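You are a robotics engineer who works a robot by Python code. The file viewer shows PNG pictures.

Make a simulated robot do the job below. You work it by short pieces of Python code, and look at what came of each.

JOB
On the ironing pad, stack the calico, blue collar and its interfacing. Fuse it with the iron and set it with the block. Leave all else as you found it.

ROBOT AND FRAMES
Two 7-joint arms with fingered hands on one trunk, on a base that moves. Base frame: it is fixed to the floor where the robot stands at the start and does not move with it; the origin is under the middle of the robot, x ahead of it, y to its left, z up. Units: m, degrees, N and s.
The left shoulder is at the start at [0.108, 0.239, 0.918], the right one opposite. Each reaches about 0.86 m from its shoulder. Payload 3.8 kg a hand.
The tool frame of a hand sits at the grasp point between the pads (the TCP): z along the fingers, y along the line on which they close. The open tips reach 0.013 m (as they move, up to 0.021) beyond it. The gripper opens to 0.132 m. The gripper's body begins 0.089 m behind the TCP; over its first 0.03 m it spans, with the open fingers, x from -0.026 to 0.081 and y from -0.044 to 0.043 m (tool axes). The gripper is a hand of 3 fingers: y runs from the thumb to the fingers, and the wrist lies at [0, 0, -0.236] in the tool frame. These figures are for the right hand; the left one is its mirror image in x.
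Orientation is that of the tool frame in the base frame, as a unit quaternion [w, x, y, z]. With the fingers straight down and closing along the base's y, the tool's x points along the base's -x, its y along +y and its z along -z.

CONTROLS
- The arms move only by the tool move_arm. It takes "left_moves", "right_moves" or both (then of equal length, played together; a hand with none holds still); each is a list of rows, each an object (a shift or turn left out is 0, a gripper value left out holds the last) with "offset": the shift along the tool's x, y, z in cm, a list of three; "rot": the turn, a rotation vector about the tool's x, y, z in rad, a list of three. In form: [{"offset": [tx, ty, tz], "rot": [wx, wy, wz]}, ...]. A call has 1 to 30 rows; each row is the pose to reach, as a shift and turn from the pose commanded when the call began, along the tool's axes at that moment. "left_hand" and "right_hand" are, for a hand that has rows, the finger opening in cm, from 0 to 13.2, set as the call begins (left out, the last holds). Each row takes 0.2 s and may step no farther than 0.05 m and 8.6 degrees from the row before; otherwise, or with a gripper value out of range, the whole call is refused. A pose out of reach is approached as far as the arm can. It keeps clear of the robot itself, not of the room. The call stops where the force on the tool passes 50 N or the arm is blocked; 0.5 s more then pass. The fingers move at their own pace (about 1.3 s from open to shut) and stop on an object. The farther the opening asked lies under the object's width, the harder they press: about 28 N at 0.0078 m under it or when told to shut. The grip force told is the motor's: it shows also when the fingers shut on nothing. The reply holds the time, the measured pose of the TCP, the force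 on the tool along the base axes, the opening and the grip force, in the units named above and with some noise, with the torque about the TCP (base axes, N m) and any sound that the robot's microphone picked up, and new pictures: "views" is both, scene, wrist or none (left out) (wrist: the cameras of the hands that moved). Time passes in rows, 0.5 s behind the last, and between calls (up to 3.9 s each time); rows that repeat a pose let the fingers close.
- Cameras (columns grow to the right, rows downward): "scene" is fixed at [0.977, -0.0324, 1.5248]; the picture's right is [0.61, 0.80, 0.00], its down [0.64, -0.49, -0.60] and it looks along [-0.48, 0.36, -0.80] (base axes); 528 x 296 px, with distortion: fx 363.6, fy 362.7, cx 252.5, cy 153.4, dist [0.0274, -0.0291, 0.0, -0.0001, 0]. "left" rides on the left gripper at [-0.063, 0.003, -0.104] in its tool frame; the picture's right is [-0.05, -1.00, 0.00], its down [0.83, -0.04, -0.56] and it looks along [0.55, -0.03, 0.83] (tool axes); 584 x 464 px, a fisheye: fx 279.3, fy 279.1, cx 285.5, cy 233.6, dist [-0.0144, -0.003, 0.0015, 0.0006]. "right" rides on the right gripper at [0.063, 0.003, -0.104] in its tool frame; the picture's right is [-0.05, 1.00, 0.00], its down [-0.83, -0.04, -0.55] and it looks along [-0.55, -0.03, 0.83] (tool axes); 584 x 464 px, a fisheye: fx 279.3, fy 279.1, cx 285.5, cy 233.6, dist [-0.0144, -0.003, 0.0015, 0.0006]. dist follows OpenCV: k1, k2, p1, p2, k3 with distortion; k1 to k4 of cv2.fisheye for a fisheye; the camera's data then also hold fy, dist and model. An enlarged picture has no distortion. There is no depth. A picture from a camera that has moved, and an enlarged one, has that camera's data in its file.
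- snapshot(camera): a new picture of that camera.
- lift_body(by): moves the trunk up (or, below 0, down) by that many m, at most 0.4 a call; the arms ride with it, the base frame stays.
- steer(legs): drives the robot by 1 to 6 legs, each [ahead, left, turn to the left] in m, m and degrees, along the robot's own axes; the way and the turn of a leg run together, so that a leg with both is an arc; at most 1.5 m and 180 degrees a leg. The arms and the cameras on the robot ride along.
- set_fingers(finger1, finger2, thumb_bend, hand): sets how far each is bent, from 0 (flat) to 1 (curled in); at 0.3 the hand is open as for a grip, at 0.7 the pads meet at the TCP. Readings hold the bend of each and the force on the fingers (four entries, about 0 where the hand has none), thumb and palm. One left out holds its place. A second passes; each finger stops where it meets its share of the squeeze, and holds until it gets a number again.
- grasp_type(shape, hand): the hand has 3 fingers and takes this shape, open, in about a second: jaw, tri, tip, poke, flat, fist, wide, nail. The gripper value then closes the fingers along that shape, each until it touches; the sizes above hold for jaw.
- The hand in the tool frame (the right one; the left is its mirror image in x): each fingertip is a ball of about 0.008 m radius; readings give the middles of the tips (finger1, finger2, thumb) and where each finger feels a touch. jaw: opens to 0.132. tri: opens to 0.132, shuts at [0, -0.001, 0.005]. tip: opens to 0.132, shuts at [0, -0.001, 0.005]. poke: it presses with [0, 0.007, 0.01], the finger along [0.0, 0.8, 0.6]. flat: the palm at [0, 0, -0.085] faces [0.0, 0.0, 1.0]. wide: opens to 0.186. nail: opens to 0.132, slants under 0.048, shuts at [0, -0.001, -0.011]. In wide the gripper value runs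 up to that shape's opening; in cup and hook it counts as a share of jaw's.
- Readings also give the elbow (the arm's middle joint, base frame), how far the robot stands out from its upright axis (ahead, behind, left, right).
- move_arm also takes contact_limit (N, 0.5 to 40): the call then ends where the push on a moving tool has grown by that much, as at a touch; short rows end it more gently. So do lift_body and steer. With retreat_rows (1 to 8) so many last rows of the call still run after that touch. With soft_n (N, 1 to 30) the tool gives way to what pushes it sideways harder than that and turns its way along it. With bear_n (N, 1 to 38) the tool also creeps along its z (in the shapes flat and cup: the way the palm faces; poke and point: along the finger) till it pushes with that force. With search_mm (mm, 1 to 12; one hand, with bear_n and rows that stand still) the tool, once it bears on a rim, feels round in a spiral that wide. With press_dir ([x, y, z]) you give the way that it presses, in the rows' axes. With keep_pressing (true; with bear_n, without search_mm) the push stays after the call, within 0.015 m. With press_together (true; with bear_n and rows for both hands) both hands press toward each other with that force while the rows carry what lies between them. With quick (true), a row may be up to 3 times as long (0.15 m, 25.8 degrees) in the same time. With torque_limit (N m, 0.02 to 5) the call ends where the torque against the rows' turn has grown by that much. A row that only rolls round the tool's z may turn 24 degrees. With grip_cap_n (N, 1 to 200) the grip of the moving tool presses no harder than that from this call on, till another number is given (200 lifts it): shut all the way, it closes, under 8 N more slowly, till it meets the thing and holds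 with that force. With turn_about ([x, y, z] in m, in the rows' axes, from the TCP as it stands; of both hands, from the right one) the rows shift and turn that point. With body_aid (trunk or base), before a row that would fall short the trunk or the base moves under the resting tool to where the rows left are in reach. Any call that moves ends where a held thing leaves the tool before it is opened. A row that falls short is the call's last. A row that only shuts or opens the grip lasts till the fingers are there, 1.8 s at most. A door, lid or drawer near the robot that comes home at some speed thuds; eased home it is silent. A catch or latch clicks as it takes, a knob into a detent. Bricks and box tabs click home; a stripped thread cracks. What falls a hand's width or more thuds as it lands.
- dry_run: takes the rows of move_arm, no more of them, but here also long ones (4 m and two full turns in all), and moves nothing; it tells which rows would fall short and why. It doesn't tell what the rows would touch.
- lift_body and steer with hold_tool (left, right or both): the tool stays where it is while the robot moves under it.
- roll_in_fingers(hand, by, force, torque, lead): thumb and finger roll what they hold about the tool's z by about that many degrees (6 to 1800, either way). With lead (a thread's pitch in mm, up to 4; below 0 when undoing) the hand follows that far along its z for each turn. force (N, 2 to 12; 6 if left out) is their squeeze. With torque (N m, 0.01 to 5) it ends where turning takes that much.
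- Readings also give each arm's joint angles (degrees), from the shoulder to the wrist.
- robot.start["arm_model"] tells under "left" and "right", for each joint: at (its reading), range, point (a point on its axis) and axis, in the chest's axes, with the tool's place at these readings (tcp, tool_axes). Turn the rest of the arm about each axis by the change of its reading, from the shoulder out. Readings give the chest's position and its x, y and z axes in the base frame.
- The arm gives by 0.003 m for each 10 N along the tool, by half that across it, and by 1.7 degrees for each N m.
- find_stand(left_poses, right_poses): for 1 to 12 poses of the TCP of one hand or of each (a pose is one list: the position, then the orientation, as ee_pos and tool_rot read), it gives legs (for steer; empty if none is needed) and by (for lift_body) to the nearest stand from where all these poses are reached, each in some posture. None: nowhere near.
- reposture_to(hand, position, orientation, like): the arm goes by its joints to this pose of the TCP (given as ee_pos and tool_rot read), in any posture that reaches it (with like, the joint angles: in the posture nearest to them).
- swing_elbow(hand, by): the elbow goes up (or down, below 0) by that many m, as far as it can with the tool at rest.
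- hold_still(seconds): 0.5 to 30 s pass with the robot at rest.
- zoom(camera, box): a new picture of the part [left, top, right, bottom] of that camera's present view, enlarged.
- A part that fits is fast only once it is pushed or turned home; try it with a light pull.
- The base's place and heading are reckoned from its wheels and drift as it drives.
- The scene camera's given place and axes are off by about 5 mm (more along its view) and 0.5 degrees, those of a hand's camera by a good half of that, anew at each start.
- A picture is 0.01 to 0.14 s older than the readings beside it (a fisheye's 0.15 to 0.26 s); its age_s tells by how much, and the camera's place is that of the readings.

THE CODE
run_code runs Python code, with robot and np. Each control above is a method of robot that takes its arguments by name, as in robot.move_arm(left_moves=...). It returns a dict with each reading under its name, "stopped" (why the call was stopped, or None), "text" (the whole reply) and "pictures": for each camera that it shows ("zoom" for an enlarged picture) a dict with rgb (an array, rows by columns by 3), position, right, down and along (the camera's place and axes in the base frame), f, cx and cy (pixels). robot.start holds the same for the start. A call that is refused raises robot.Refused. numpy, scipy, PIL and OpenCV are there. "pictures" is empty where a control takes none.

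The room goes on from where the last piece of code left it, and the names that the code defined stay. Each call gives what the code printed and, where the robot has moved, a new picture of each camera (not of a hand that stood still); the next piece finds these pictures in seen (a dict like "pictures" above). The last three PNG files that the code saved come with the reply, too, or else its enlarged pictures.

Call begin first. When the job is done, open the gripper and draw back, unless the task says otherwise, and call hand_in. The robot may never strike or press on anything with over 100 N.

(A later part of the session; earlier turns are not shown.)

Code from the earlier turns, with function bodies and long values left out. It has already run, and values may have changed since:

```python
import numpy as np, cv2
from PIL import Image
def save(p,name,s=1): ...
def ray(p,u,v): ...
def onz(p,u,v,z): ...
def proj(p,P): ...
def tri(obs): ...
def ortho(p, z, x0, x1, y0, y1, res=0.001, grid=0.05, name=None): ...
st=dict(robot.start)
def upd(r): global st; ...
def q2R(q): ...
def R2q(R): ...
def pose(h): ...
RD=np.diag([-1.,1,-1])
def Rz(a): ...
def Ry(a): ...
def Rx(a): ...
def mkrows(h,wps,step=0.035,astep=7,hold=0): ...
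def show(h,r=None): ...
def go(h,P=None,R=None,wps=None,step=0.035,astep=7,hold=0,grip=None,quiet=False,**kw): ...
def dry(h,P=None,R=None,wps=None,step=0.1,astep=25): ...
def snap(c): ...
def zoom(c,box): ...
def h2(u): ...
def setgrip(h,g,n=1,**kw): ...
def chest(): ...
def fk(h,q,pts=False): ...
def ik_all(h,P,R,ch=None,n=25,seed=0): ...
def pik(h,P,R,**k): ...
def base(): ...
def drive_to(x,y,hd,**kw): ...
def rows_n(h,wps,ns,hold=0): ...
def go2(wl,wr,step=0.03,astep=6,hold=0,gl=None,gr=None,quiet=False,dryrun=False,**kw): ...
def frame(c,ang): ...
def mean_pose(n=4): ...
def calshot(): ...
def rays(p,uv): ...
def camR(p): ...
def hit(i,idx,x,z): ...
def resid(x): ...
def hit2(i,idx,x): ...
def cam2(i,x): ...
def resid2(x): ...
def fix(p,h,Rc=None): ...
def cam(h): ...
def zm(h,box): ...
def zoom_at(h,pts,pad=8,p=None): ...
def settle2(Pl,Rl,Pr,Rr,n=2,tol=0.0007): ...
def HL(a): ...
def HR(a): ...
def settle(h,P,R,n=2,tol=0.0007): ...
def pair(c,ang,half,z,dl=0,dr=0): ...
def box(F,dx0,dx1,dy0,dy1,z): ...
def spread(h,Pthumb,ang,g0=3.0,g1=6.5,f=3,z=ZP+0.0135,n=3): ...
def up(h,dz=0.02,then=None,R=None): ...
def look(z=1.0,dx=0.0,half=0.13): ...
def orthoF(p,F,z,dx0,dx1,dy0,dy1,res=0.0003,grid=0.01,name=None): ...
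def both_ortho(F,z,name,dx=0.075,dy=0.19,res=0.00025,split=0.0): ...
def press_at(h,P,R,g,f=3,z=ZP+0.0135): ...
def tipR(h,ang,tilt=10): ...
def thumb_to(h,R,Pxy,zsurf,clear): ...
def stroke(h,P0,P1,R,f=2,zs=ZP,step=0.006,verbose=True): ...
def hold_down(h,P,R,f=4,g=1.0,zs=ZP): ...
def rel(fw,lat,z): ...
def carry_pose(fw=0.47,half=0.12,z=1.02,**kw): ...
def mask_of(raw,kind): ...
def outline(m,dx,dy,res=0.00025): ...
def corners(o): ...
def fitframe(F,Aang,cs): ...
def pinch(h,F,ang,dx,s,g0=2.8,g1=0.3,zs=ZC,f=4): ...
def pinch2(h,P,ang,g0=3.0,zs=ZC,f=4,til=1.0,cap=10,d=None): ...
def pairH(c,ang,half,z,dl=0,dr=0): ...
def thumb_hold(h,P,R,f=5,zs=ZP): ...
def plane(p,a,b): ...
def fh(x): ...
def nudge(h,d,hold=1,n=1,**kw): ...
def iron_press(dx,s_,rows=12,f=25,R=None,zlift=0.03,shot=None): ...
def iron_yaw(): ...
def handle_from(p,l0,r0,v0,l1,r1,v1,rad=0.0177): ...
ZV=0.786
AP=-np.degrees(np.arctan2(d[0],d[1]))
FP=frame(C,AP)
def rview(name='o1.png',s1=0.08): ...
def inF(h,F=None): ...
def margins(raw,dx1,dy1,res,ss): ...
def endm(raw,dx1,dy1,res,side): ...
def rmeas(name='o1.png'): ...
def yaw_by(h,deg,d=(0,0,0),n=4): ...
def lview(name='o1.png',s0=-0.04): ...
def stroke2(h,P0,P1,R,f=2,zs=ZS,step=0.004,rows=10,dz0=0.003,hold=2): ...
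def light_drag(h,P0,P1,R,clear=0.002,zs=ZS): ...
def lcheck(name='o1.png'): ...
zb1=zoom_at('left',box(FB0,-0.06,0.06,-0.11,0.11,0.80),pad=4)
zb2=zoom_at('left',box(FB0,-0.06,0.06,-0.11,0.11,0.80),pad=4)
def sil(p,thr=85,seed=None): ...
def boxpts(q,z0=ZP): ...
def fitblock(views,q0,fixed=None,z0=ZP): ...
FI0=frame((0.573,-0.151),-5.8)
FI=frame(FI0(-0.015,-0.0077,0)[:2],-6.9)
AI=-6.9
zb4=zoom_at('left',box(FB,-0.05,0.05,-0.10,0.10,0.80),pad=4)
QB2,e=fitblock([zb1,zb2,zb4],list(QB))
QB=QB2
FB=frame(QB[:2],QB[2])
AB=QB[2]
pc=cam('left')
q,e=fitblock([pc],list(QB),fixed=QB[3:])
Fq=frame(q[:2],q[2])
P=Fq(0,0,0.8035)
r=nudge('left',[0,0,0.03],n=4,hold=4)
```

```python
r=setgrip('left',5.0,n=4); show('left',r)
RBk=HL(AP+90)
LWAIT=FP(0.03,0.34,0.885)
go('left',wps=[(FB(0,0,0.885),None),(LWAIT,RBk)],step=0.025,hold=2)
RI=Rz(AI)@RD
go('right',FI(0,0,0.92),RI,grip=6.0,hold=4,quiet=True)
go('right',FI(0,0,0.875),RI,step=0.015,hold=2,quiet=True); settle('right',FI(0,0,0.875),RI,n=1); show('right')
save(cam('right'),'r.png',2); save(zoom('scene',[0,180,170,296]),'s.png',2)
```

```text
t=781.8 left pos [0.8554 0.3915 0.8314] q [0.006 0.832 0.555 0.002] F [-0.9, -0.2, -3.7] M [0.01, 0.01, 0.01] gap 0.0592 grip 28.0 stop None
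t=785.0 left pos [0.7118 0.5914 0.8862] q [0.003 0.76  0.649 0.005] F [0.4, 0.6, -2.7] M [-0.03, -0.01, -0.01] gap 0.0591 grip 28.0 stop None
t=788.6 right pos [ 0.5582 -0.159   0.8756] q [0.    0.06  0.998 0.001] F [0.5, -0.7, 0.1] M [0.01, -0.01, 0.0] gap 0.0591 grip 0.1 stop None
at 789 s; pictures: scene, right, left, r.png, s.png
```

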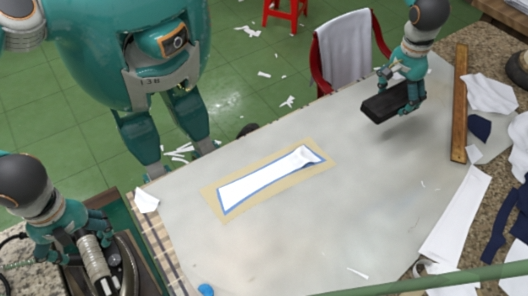

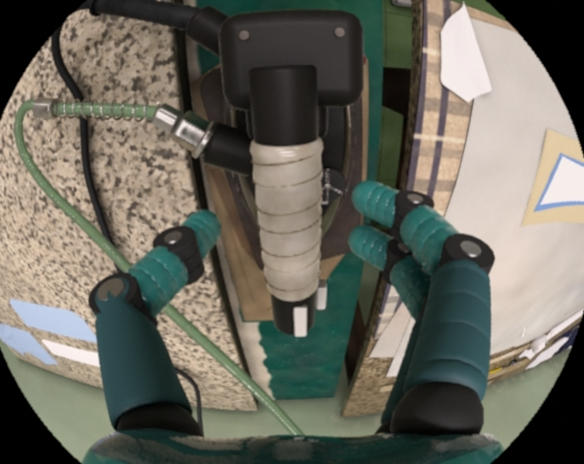

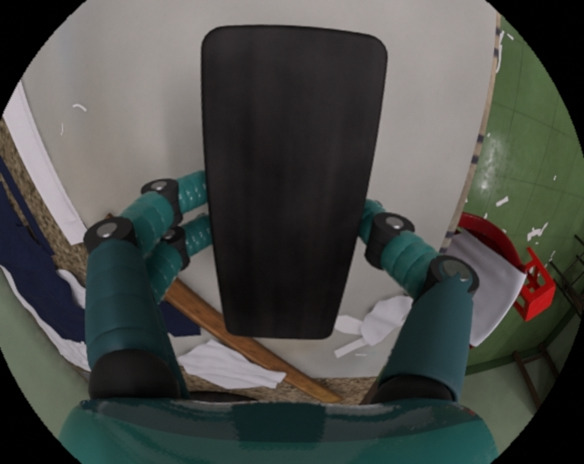

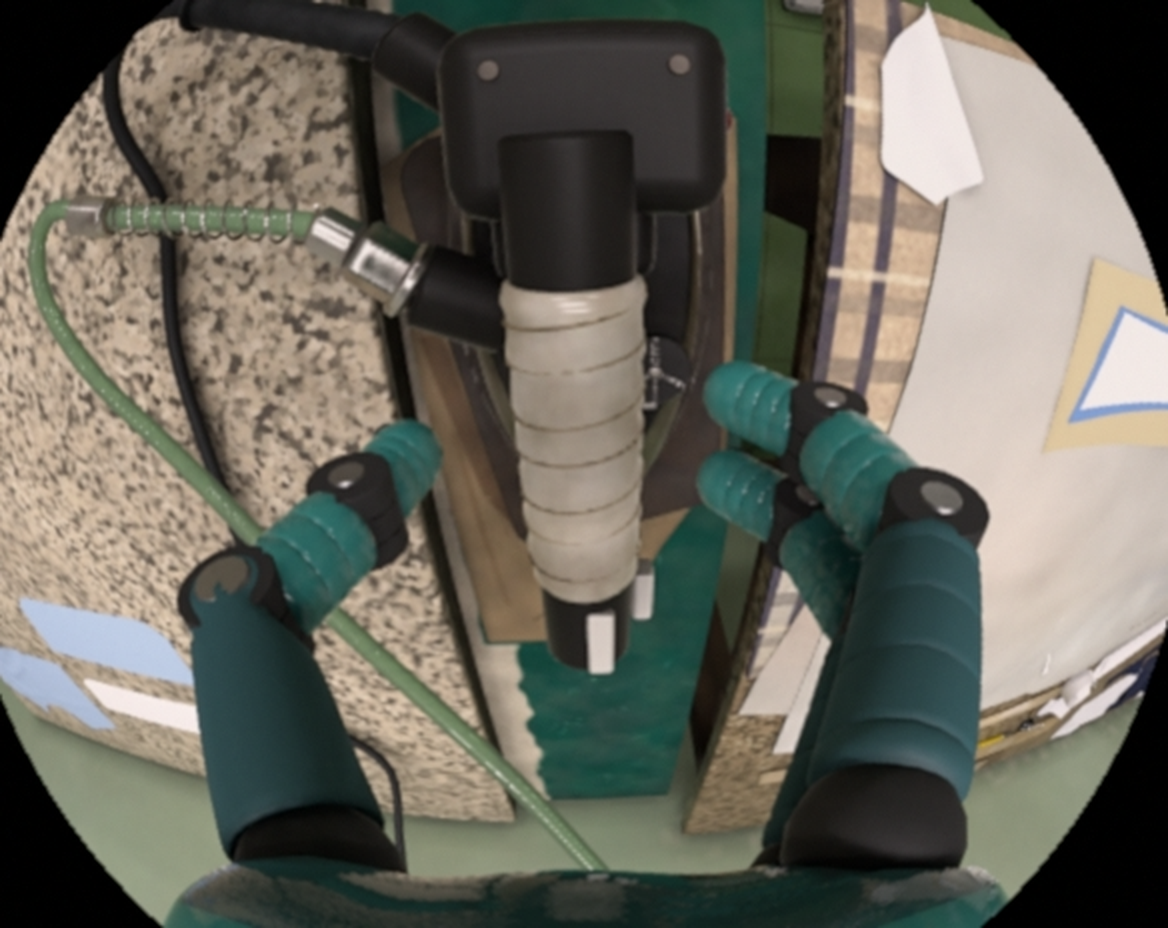

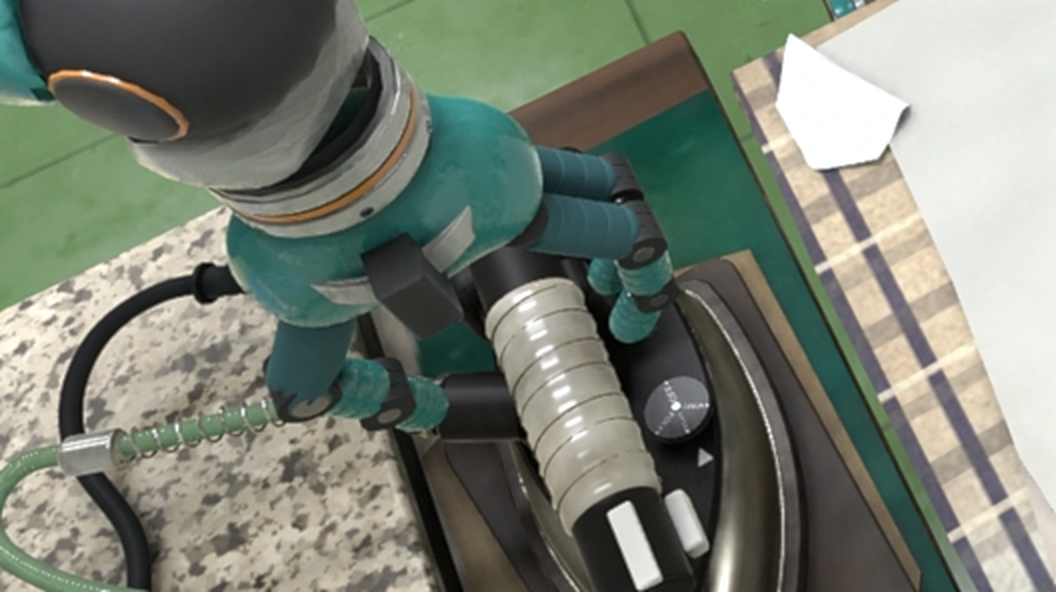

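```python
r=go('right',FI(0,0,0.8405),RI,step=0.008,hold=2,contact_limit=6); 
if r['stopped'] is None:
    settle('right',FI(0,0,0.8405),RI,n=1)
    r=setgrip('right',0,n=8,grip_cap_n=200); show('right',r); print(st['right_fingertips'],st['right_finger forces'])
    IRON_HOME=pose('right'); PI0=cam('right')
    r=nudge('right',[0,0,0.03],n=6,hold=4); show('right',r); print(st['right_mean force'],st['right_fingertips'])
save(zoom('scene',[0,180,170,296]),'s.png',2)
```

```text
t=790.8 right pos [ 0.5584 -0.1575  0.8397] q [0.    0.06  0.998 0.001] F [-0.5, -0.7, -0.1] M [0.04, 0.03, -0.01] gap 0.0591 grip 0.1 stop None
t=795.4 right pos [ 0.5583 -0.1568  0.841 ] q [-0.001  0.06   0.998  0.002] F [0.1, -1.2, -3.2] M [0.04, 0.0, 0.01] gap 0.0236 grip 28.0 stop None
[[0.0117, 0.02, 0.0058], [-0.0117, 0.0203, 0.0049], [0.0003, -0.0193, 0.004]] [13.0, 12.5, 0.0, 0.1, 25.8, 0.0]
t=797.9 right pos [ 0.5568 -0.1574  0.8728] q [0.    0.059 0.998 0.   ] F [0.7, -0.9, -21.5] M [0.01, -0.01, 0.07] gap 0.0228 grip 28.4 stop None
[0.26, 0.08, -21.14] [[0.0123, 0.0209, 0.005], [-0.0113, 0.0217, 0.0049], [0.0003, -0.0193, 0.004]]
at 798 s; pictures: scene, right, s.png
```

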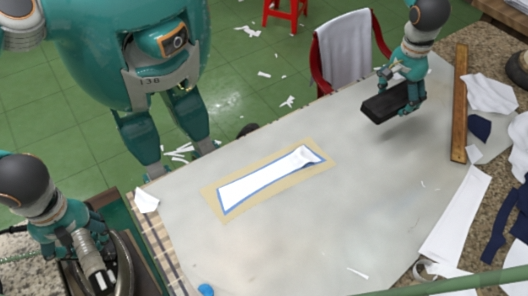

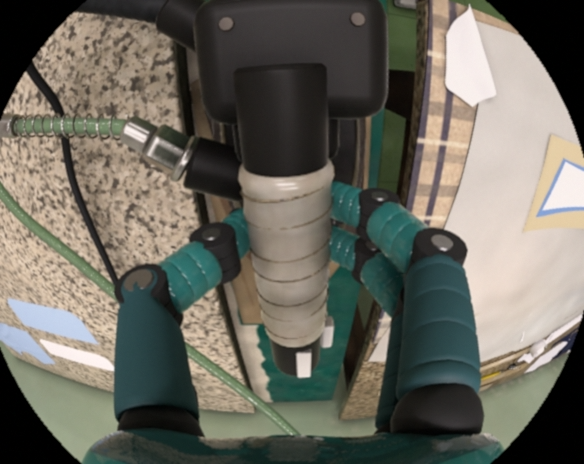

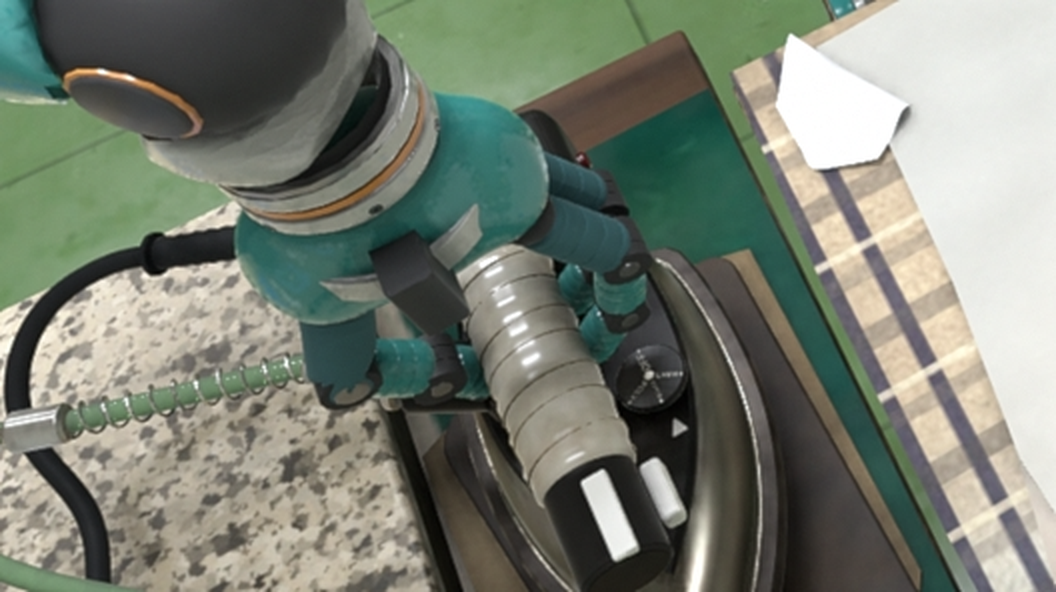

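```python
RP=Rz(AP)@RD
go('right',FI(0,0,0.965),RI,step=0.012,quiet=True,hold=1)
go('right',wps=[(FP(0.01,-0.22,0.97),RP),(FP(0.005,-0.10,0.95),RP)],step=0.018,hold=3)
print(st['right_mean force'],st['right_fingertips'],inF('right'))
save(zoom('scene',[130,90,380,280]),'s.png',2)
def handle_yaw(name=None):
    p=cam('right'); P,R=pose('right'); 
    ang=np.degrees(np.arctan2(-R[1,0],-R[0,0])); F=frame(P[:2],ang)
    im,raw=orthoF(p,F,P[2]+0.001,-0.09,0.13,-0.05,0.05,0.0004,name=name); return im
a=handle_yaw()
P,R=IRON_HOME; b,_=orthoF(PI0,frame(P[:2],AI),P[2]+0.001,-0.09,0.13,-0.05,0.05,0.0004)
Image.fromarray(np.hstack([a,b])).save('o1.png')
```

```text
t=804.7 right pos [0.6197 0.1559 0.9492] q [ 0.002  0.076  0.997 -0.002] F [1.5, -0.5, -21.5] M [0.05, -0.04, 0.09] gap 0.0227 grip 27.9 stop None
[0.51, 0.0, -21.57] [[0.0123, 0.0199, 0.0052], [-0.0113, 0.0217, 0.0049], [0.0003, -0.0193, 0.004]] [   5.8 -100.6  163.2]
at 805 s; pictures: scene, right, s.png, o1.png
```

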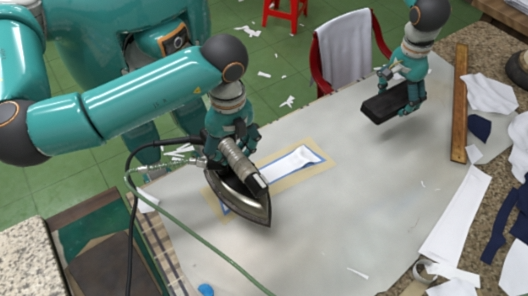

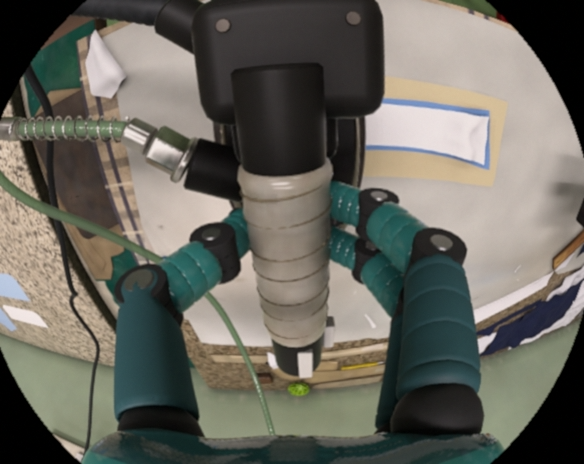

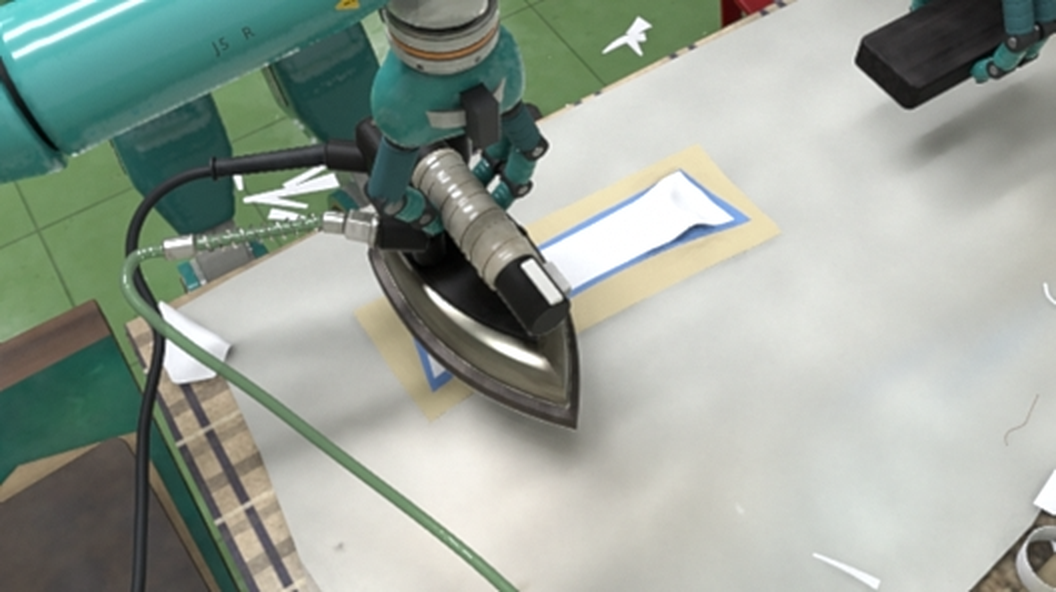

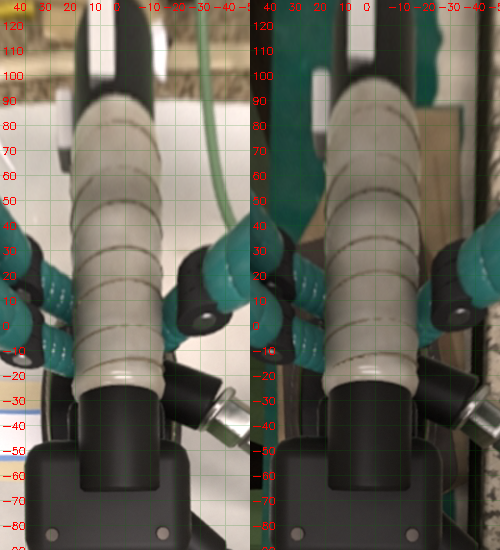

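```python
LOG=[]
def press(s_,secs,dx=0.005,f=22.5,R=None,zc=0.889,shot=None,lift=0.035):
    R=RP if R is None else R
    go('right',FP(dx,s_,zc+0.033),R,step=0.02,quiet=True,hold=1)
    go('right',FP(dx,s_,zc+0.009),R,step=0.007,hold=1,quiet=True); t0=st['clock']
    n=int(round(secs/0.2))-2; first=True
    while n>0:
        k=min(n,30); n-=k+3
        if first: r=upd(robot.move_arm(right_moves=[{}]*k,bear_n=f))
        else: r=upd(robot.hold_still(seconds=max(0.5,k*0.2+0.5)))
        first=False; show('right',r); print('   mean',st['right_mean force'],inF('right'))
    if shot: save(zoom('scene',[150,100,400,270]),shot,2)
    t1=st['clock']; r=nudge('right',[0,0,lift],n=4); LOG.append(('iron',s_,round(t0,1),round(t1,1))); print('  dwell~%.1f'%(t1-t0))
z0=zoom('scene',[250,130,350,200])
press(-0.10,6,shot='p.png')
go('right',FP(0.0,-0.25,0.965),RP,step=0.02,hold=1)
z1=zoom('scene',[190,130,350,230]); save(z1,'s.png',2)
zr=zoom_at('right',box(FP,-0.06,0.06,-0.17,0.05,ZV),pad=3); orthoF(zr,FP,ZV,-0.07,0.07,-0.18,0.06,0.00025,name='o1.png');
```

```text
t=813.0 right pos [0.6195 0.1564 0.8914] q [0.002 0.077 0.997 0.001] F [-1.4, -3.4, -0.3] M [0.02, 0.02, 0.07] gap 0.0227 grip 28.2 stop None
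   mean [-0.61, -2.86, -0.83] [   5.5 -100.2  105.4]
  dwell~5.8
t=816.6 right pos [0.5892 0.0079 0.9618] q [-0.002  0.076  0.997  0.001] F [0.0, -0.1, -21.2] M [0.03, 0.0, 0.05] gap 0.0225 grip 28.1 stop None
at 817 s; pictures: scene, right, p.png, s.png, o1.png
```

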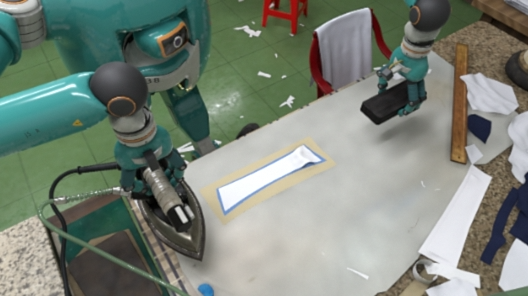

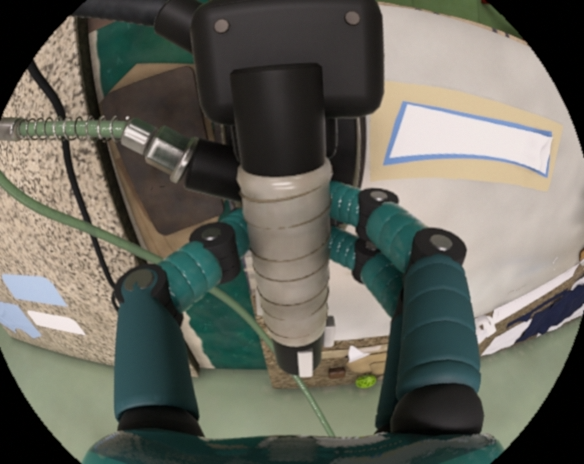

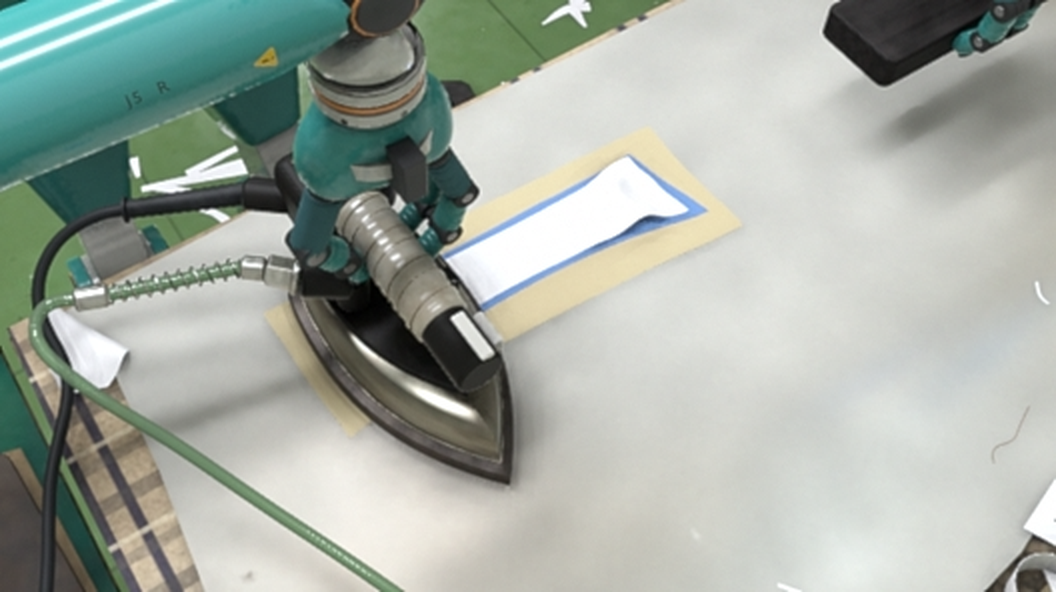

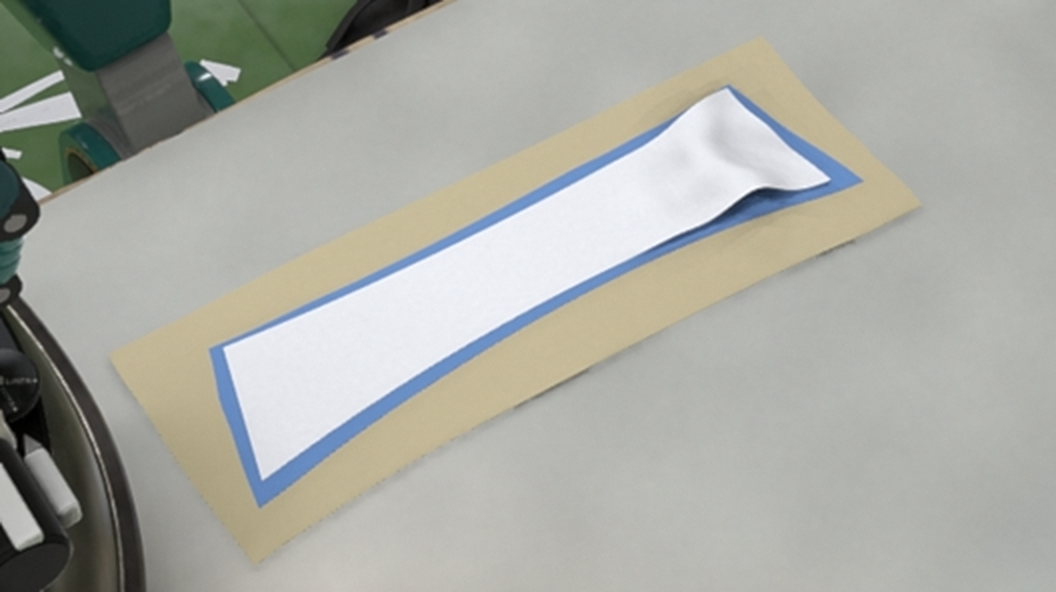

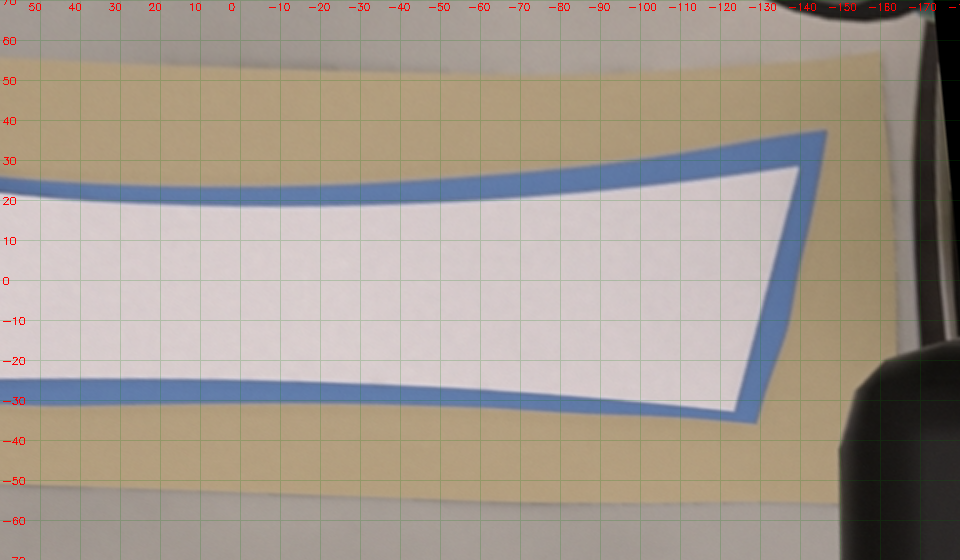

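```python
def prof(p,x=-0.003,ss=np.arange(-0.125,0.081,0.015),half=0.008):
    out=[]
    for s_ in ss:
        P=np.array([FP(x+a,s_+b,ZV) for a in np.linspace(-half,half,9) for b in np.linspace(-0.004,0.004,7)])
        uv=proj(p,P).astype(np.float32)
        c=cv2.remap(p['rgb'].astype(np.float32),uv[None,:,0],uv[None,:,1],cv2.INTER_LINEAR)[0].mean(0); out.append(c)
    return np.array(out)
ss=np.arange(-0.12,0.061,0.015)
a=prof(z1,ss=ss); b=prof(zr,ss=ss); c=prof(zr,x=0.044,ss=ss,half=0.003)
for s_,u,v,w in zip(ss,a,b,c): print(int(round(s_*1000)),np.round(u,1),round(u[2]/u[0],4),np.round(v,1),round(v[2]/v[0],4),np.round(w,1))
im,raw=orthoF(zr,FP,ZV,-0.07,0.07,-0.18,0.06,0.00025)
g=cv2.GaussianBlur(raw.astype(np.float32),(0,0),2); m=g[250:330,200:600].mean((0,1))
Image.fromarray(np.clip((g-m)*10+128,0,255).astype(np.uint8)).save('o1.png')
save(zoom('scene',[120,170,180,230]),'s.png',1)
```

```text
-120 [173.1 163.  132. ] 0.7626 [207.1 195.3 196.2] 0.9471 [170.5 150.7 119.9]
-105 [142.3 152.9 161.7] 1.1368 [209.  197.5 198.3] 0.9485 [172.4 152.4 121.5]
-90 [226.1 227.6 233.1] 1.0309 [211.2 199.5 200.1] 0.9474 [174.1 154.  122.8]
-75 [229.5 231.5 236.4] 1.03 [212.3 200.6 201.1] 0.9471 [175.6 155.  124.1]
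-60 [230.8 232.8 237.8] 1.0303 [212.9 201.1 201.8] 0.9477 [176.7 156.1 125.4]
-45 [232.5 234.6 239.7] 1.031 [214.5 202.7 203.4] 0.948 [177.6 157.1 125.9]
-30 [226.6 230.2 238.1] 1.0511 [215.7 204.1 204.6] 0.9488 [178.1 157.6 126. ]
-15 [214.1 221.6 234.3] 1.0943 [216.1 204.6 204.9] 0.9484 [177.9 157.2 125.8]
0 [204.4 214.9 231.9] 1.1347 [215.9 204.2 204.8] 0.9484 [177.7 156.8 125.8]
15 [196.1 208.  227.2] 1.1586 [215.9 204.  204.5] 0.9474 [177.5 156.8 125.6]
30 [194.8 205.5 223. ] 1.1445 [215.5 203.5 204.2] 0.9479 [177.  156.2 125.2]
45 [192.7 202.4 217.1] 1.1269 [215.2 203.5 204.1] 0.9485 [176.  155.8 124.5]
60 [192.6 201.3 214.1] 1.1116 [216.2 204.6 205.2] 0.9491 [175.8 155.2 123.9]
at 818 s; pictures: o1.png, s.png
```

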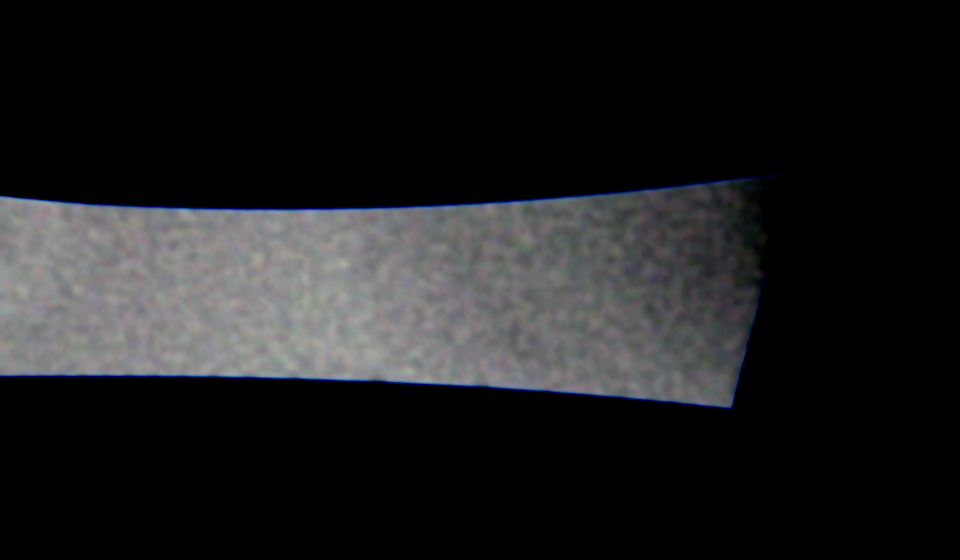

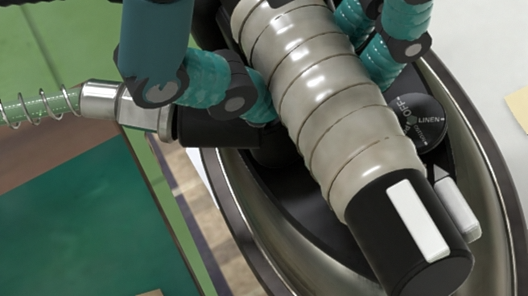

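```python
def inspect_r(s_hand=-0.25,s0=-0.18,s1=0.06,name='o1.png',ss=None):
    go('right',FP(0.0,s_hand,0.965),RP,step=0.02,hold=1,quiet=True)
    zr=zoom_at('right',box(FP,-0.06,0.06,s0+0.01,s1-0.01,ZV),pad=3); im,raw=orthoF(zr,FP,ZV,-0.07,0.07,s0,s1,0.00025,name=name)
    ss=np.arange(max(s0+0.05,-0.12),min(s1,0.121),0.015) if ss is None else ss
    b=prof(zr,ss=ss); c=prof(zr,x=0.044,ss=ss,half=0.003)
    for s_,v,w in zip(ss,b,c): print(int(round(s_*1000)),np.round(v,1),round(v[2]/v[0],4),np.round(w,1),round(w[2]/w[0],4),round(v[1]/w[1],3))
    return zr,raw
press(-0.10,10.5)
zr,raw=inspect_r()
save(zoom('scene',[190,130,350,230]),'s.png',2); print(LOG)
```

```text
t=827.8 right pos [0.6194 0.1576 0.8921] q [0.002 0.079 0.997 0.002] F [-1.1, -4.1, 1.8] M [0.0, -0.01, 0.12] gap 0.023 grip 27.5 stop None
   mean [-0.1, -3.18, -0.82] [  5.2 -99.  106.1]
t=831.7 right pos [0.6194 0.1576 0.8921] q [0.002 0.079 0.997 0.002] F [-0.8, -4.5, 2.0] M [0.06, -0.02, 0.11] gap 0.023 grip 27.8 stop None
   mean [-0.39, -3.66, 1.79] [  5.2 -99.  106.1]
  dwell~10.3
-120 [205.2 193.6 194.3] 0.9469 [168.2 148.6 118.3] 0.7032 1.302
-105 [207.3 195.8 196.6] 0.9482 [170.5 150.8 120. ] 0.7042 1.298
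-90 [209.4 197.9 198.4] 0.9476 [172.9 152.6 121.5] 0.7024 1.297
-75 [210.8 199.2 199.7] 0.9471 [174.4 154.3 123. ] 0.7052 1.291
-60 [211.5 199.7 200.2] 0.9465 [175.4 155.  123.7] 0.7051 1.288
-45 [213.2 201.4 202.1] 0.9478 [175.8 155.4 124.7] 0.709 1.296
-30 [214.2 202.4 203.1] 0.948 [176.7 156.2 125.2] 0.7087 1.295
-15 [214.8 203.1 203.7] 0.9484 [176.5 156.3 125.1] 0.7087 1.3
0 [214.7 202.9 203.5] 0.9476 [176.1 155.7 124.5] 0.7067 1.303
15 [214.5 202.6 203.3] 0.9478 [176.  155.4 124.3] 0.7062 1.304
30 [214.  202.1 202.9] 0.9481 [175.5 155.5 124.2] 0.7079 1.3
45 [213.9 202.  202.8] 0.9481 [175.1 154.6 123.6] 0.7056 1.307
[('iron', -0.1, 807.2, 813.0), ('iron', -0.1, 821.4, 831.7)]
at 836 s; pictures: scene, o1.png, s.png
```

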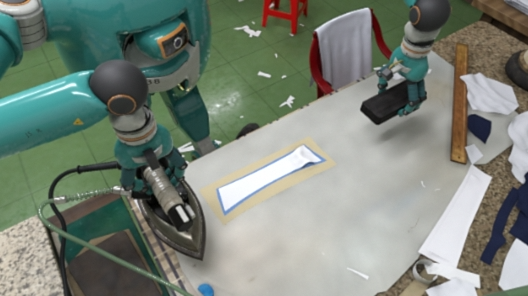

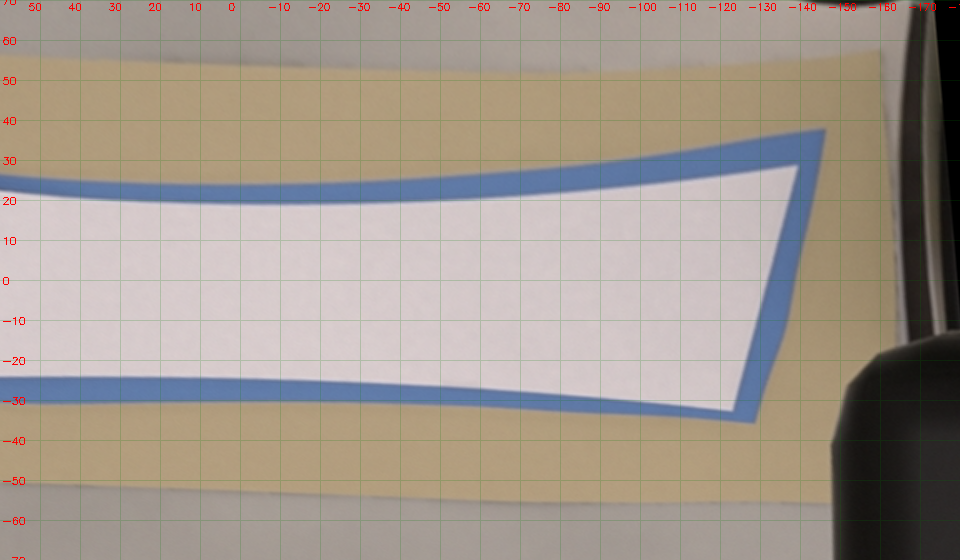

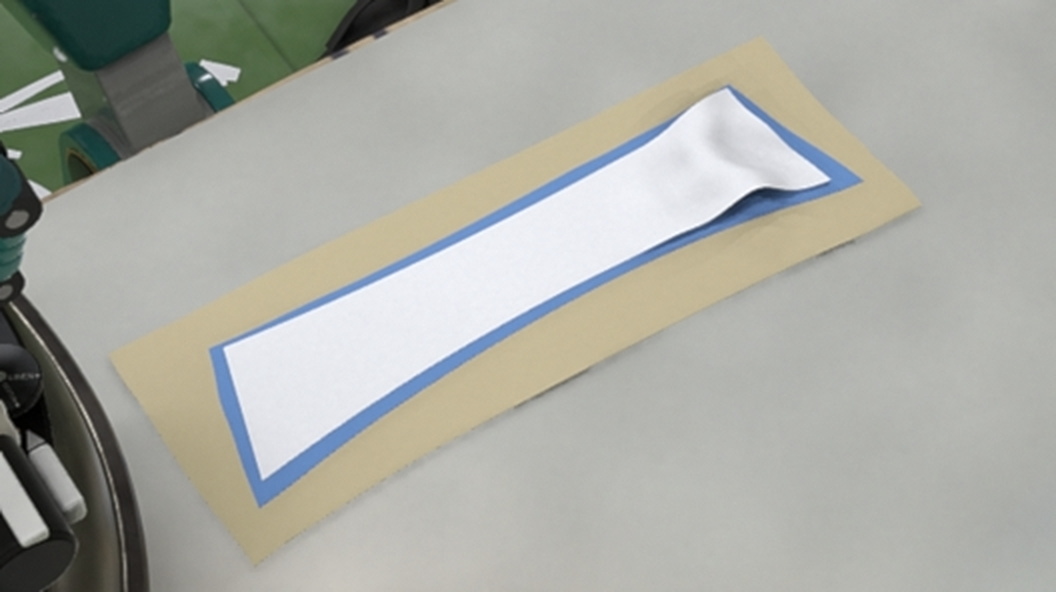

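```python
press(-0.03,10.5)
go('right',FP(0.005,0.035,0.935),RP,step=0.015,hold=2); print(st['right_mean force'])
a=handle_yaw('o1.png'); save(zoom('scene',[150,80,400,260]),'s.png',2)
go2([(FP(0.02,0.30,0.87),RBk),(FP(0,0.062,0.85),RBk),(FP(0,0.062,0.805),RBk),(FP(0,0.062,0.85),RBk),(FP(0,-0.062,0.85),RBk),(FP(0,-0.062,0.805),RBk)],
    [(FP(0.005,0.10,0.93),RP),(FP(0.0,-0.22,0.965),RP),(None,None),(None,None),(FP(0.0,-0.34,0.97),RP),(None,None)],step=0.08,astep=20,dryrun=True)
```

```text
t=847.0 right pos [0.6297 0.2264 0.8916] q [0.003 0.079 0.997 0.005] F [0.8, -3.2, 0.8] M [0.03, 0.03, 0.17] gap 0.0226 grip 28.1 stop None
   mean [0.69, -2.92, -0.33] [  4.8 -29.4 105.6]
t=850.9 right pos [0.6297 0.2263 0.8916] q [0.003 0.079 0.997 0.005] F [1.8, -2.7, 1.7] M [0.02, -0.03, 0.18] gap 0.0226 grip 28.4 stop None
   mean [0.88, -2.81, 0.87] [  4.8 -29.5 105.6]
  dwell~10.2
t=853.9 right pos [0.6407 0.2917 0.9348] q [-0.001  0.073  0.997  0.001] F [1.5, -1.1, -21.1] M [-0.04, 0.0, 0.28] gap 0.0223 grip 27.7 stop None
[1.09, -0.6, -20.85]
every row is in reach
left fingertips at the last pose, as now bent (base frame): [[0.654, 0.176, 0.801], [0.658, 0.2, 0.801], [0.58, 0.2, 0.801]]
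right fingertips at the last pose, as now bent (base frame): [[0.565, -0.059, 0.965], [0.588, -0.062, 0.964], [0.57, -0.1, 0.966]]
at 854 s; pictures: scene, right, o1.png, s.png
```

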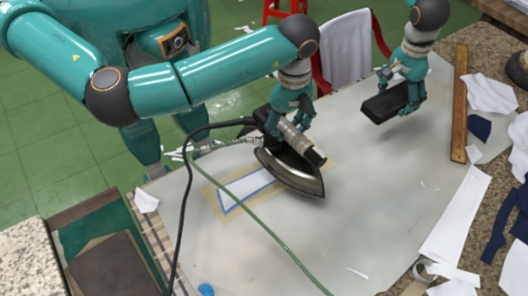

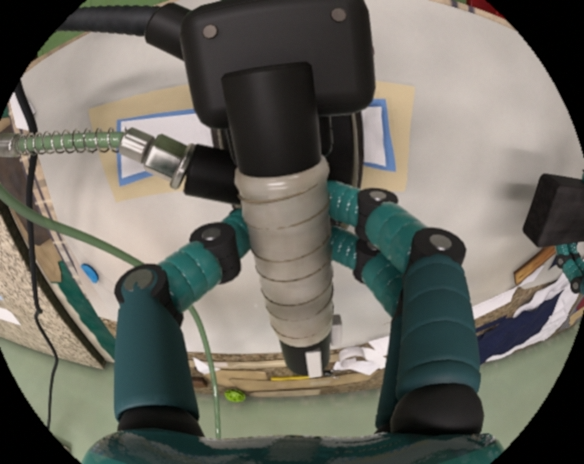

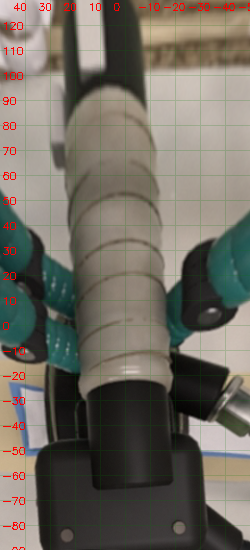

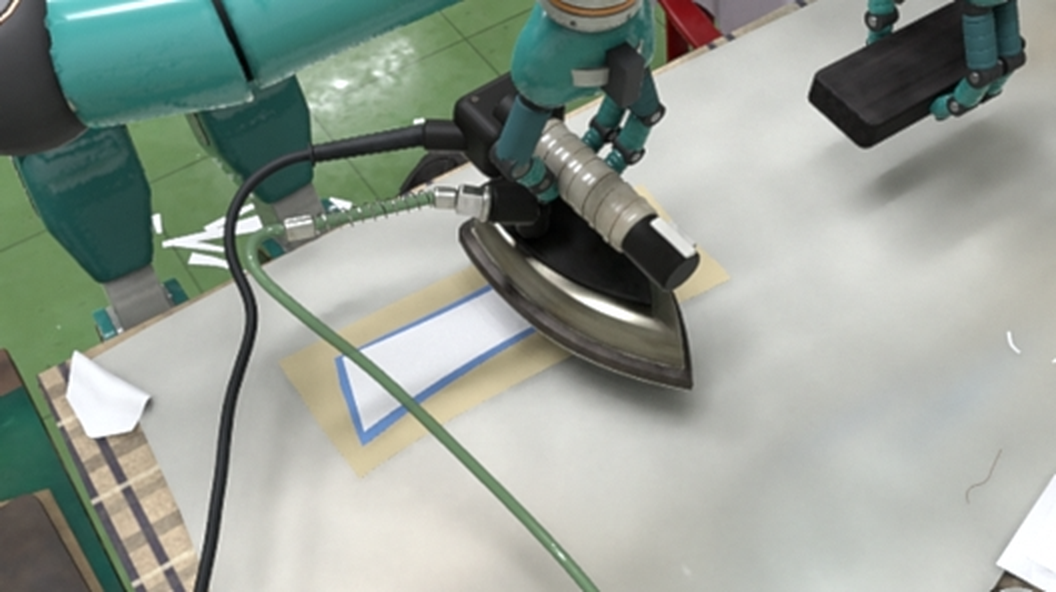

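```python
RP2=Rz(AP-3)@RD
press(0.037,10.5,R=RP2)
press(0.100,1.8,R=RP2,shot='p.png')
go('right',FP(0.0,-0.04,0.965),RP2,step=0.02,hold=1)
zr=zoom_at('right',box(FP,-0.06,0.06,0.03,0.17,ZV),pad=3); im,raw=orthoF(zr,FP,ZV,-0.07,0.07,0.0,0.18,0.0002,name='o1.png')
save(zoom('scene',[250,120,370,210]),'s.png',2)
```

```text
t=862.6 right pos [0.6403 0.2908 0.8918] q [0.001 0.107 0.994 0.002] F [1.1, -4.2, 1.4] M [0.01, 0.02, 0.36] gap 0.0227 grip 27.7 stop None
   mean [0.77, -3.76, -0.71] [  5.3  35.8 105.8]
t=866.5 right pos [0.6403 0.2908 0.8918] q [0.001 0.107 0.994 0.002] F [0.5, -4.0, 1.6] M [0.08, -0.03, 0.35] gap 0.0227 grip 28.2 stop None
   mean [0.19, -3.77, 1.13] [  5.3  35.8 105.8]
  dwell~10.1
t=871.8 right pos [0.6505 0.3555 0.8914] q [0.001 0.103 0.995 0.004] F [2.3, -5.5, 0.2] M [0.01, -0.02, 0.56] gap 0.0228 grip 27.8 stop None
   mean [2.2, -3.91, -7.19] [  5.4 101.3 105.4]
  dwell~1.5
t=875.5 right pos [0.623  0.2171 0.9668] q [0.002 0.108 0.994 0.003] F [0.8, -0.8, -21.2] M [0.03, -0.01, 0.19] gap 0.022 grip 28.2 stop None
at 876 s; pictures: scene, right, p.png, o1.png, s.png
```

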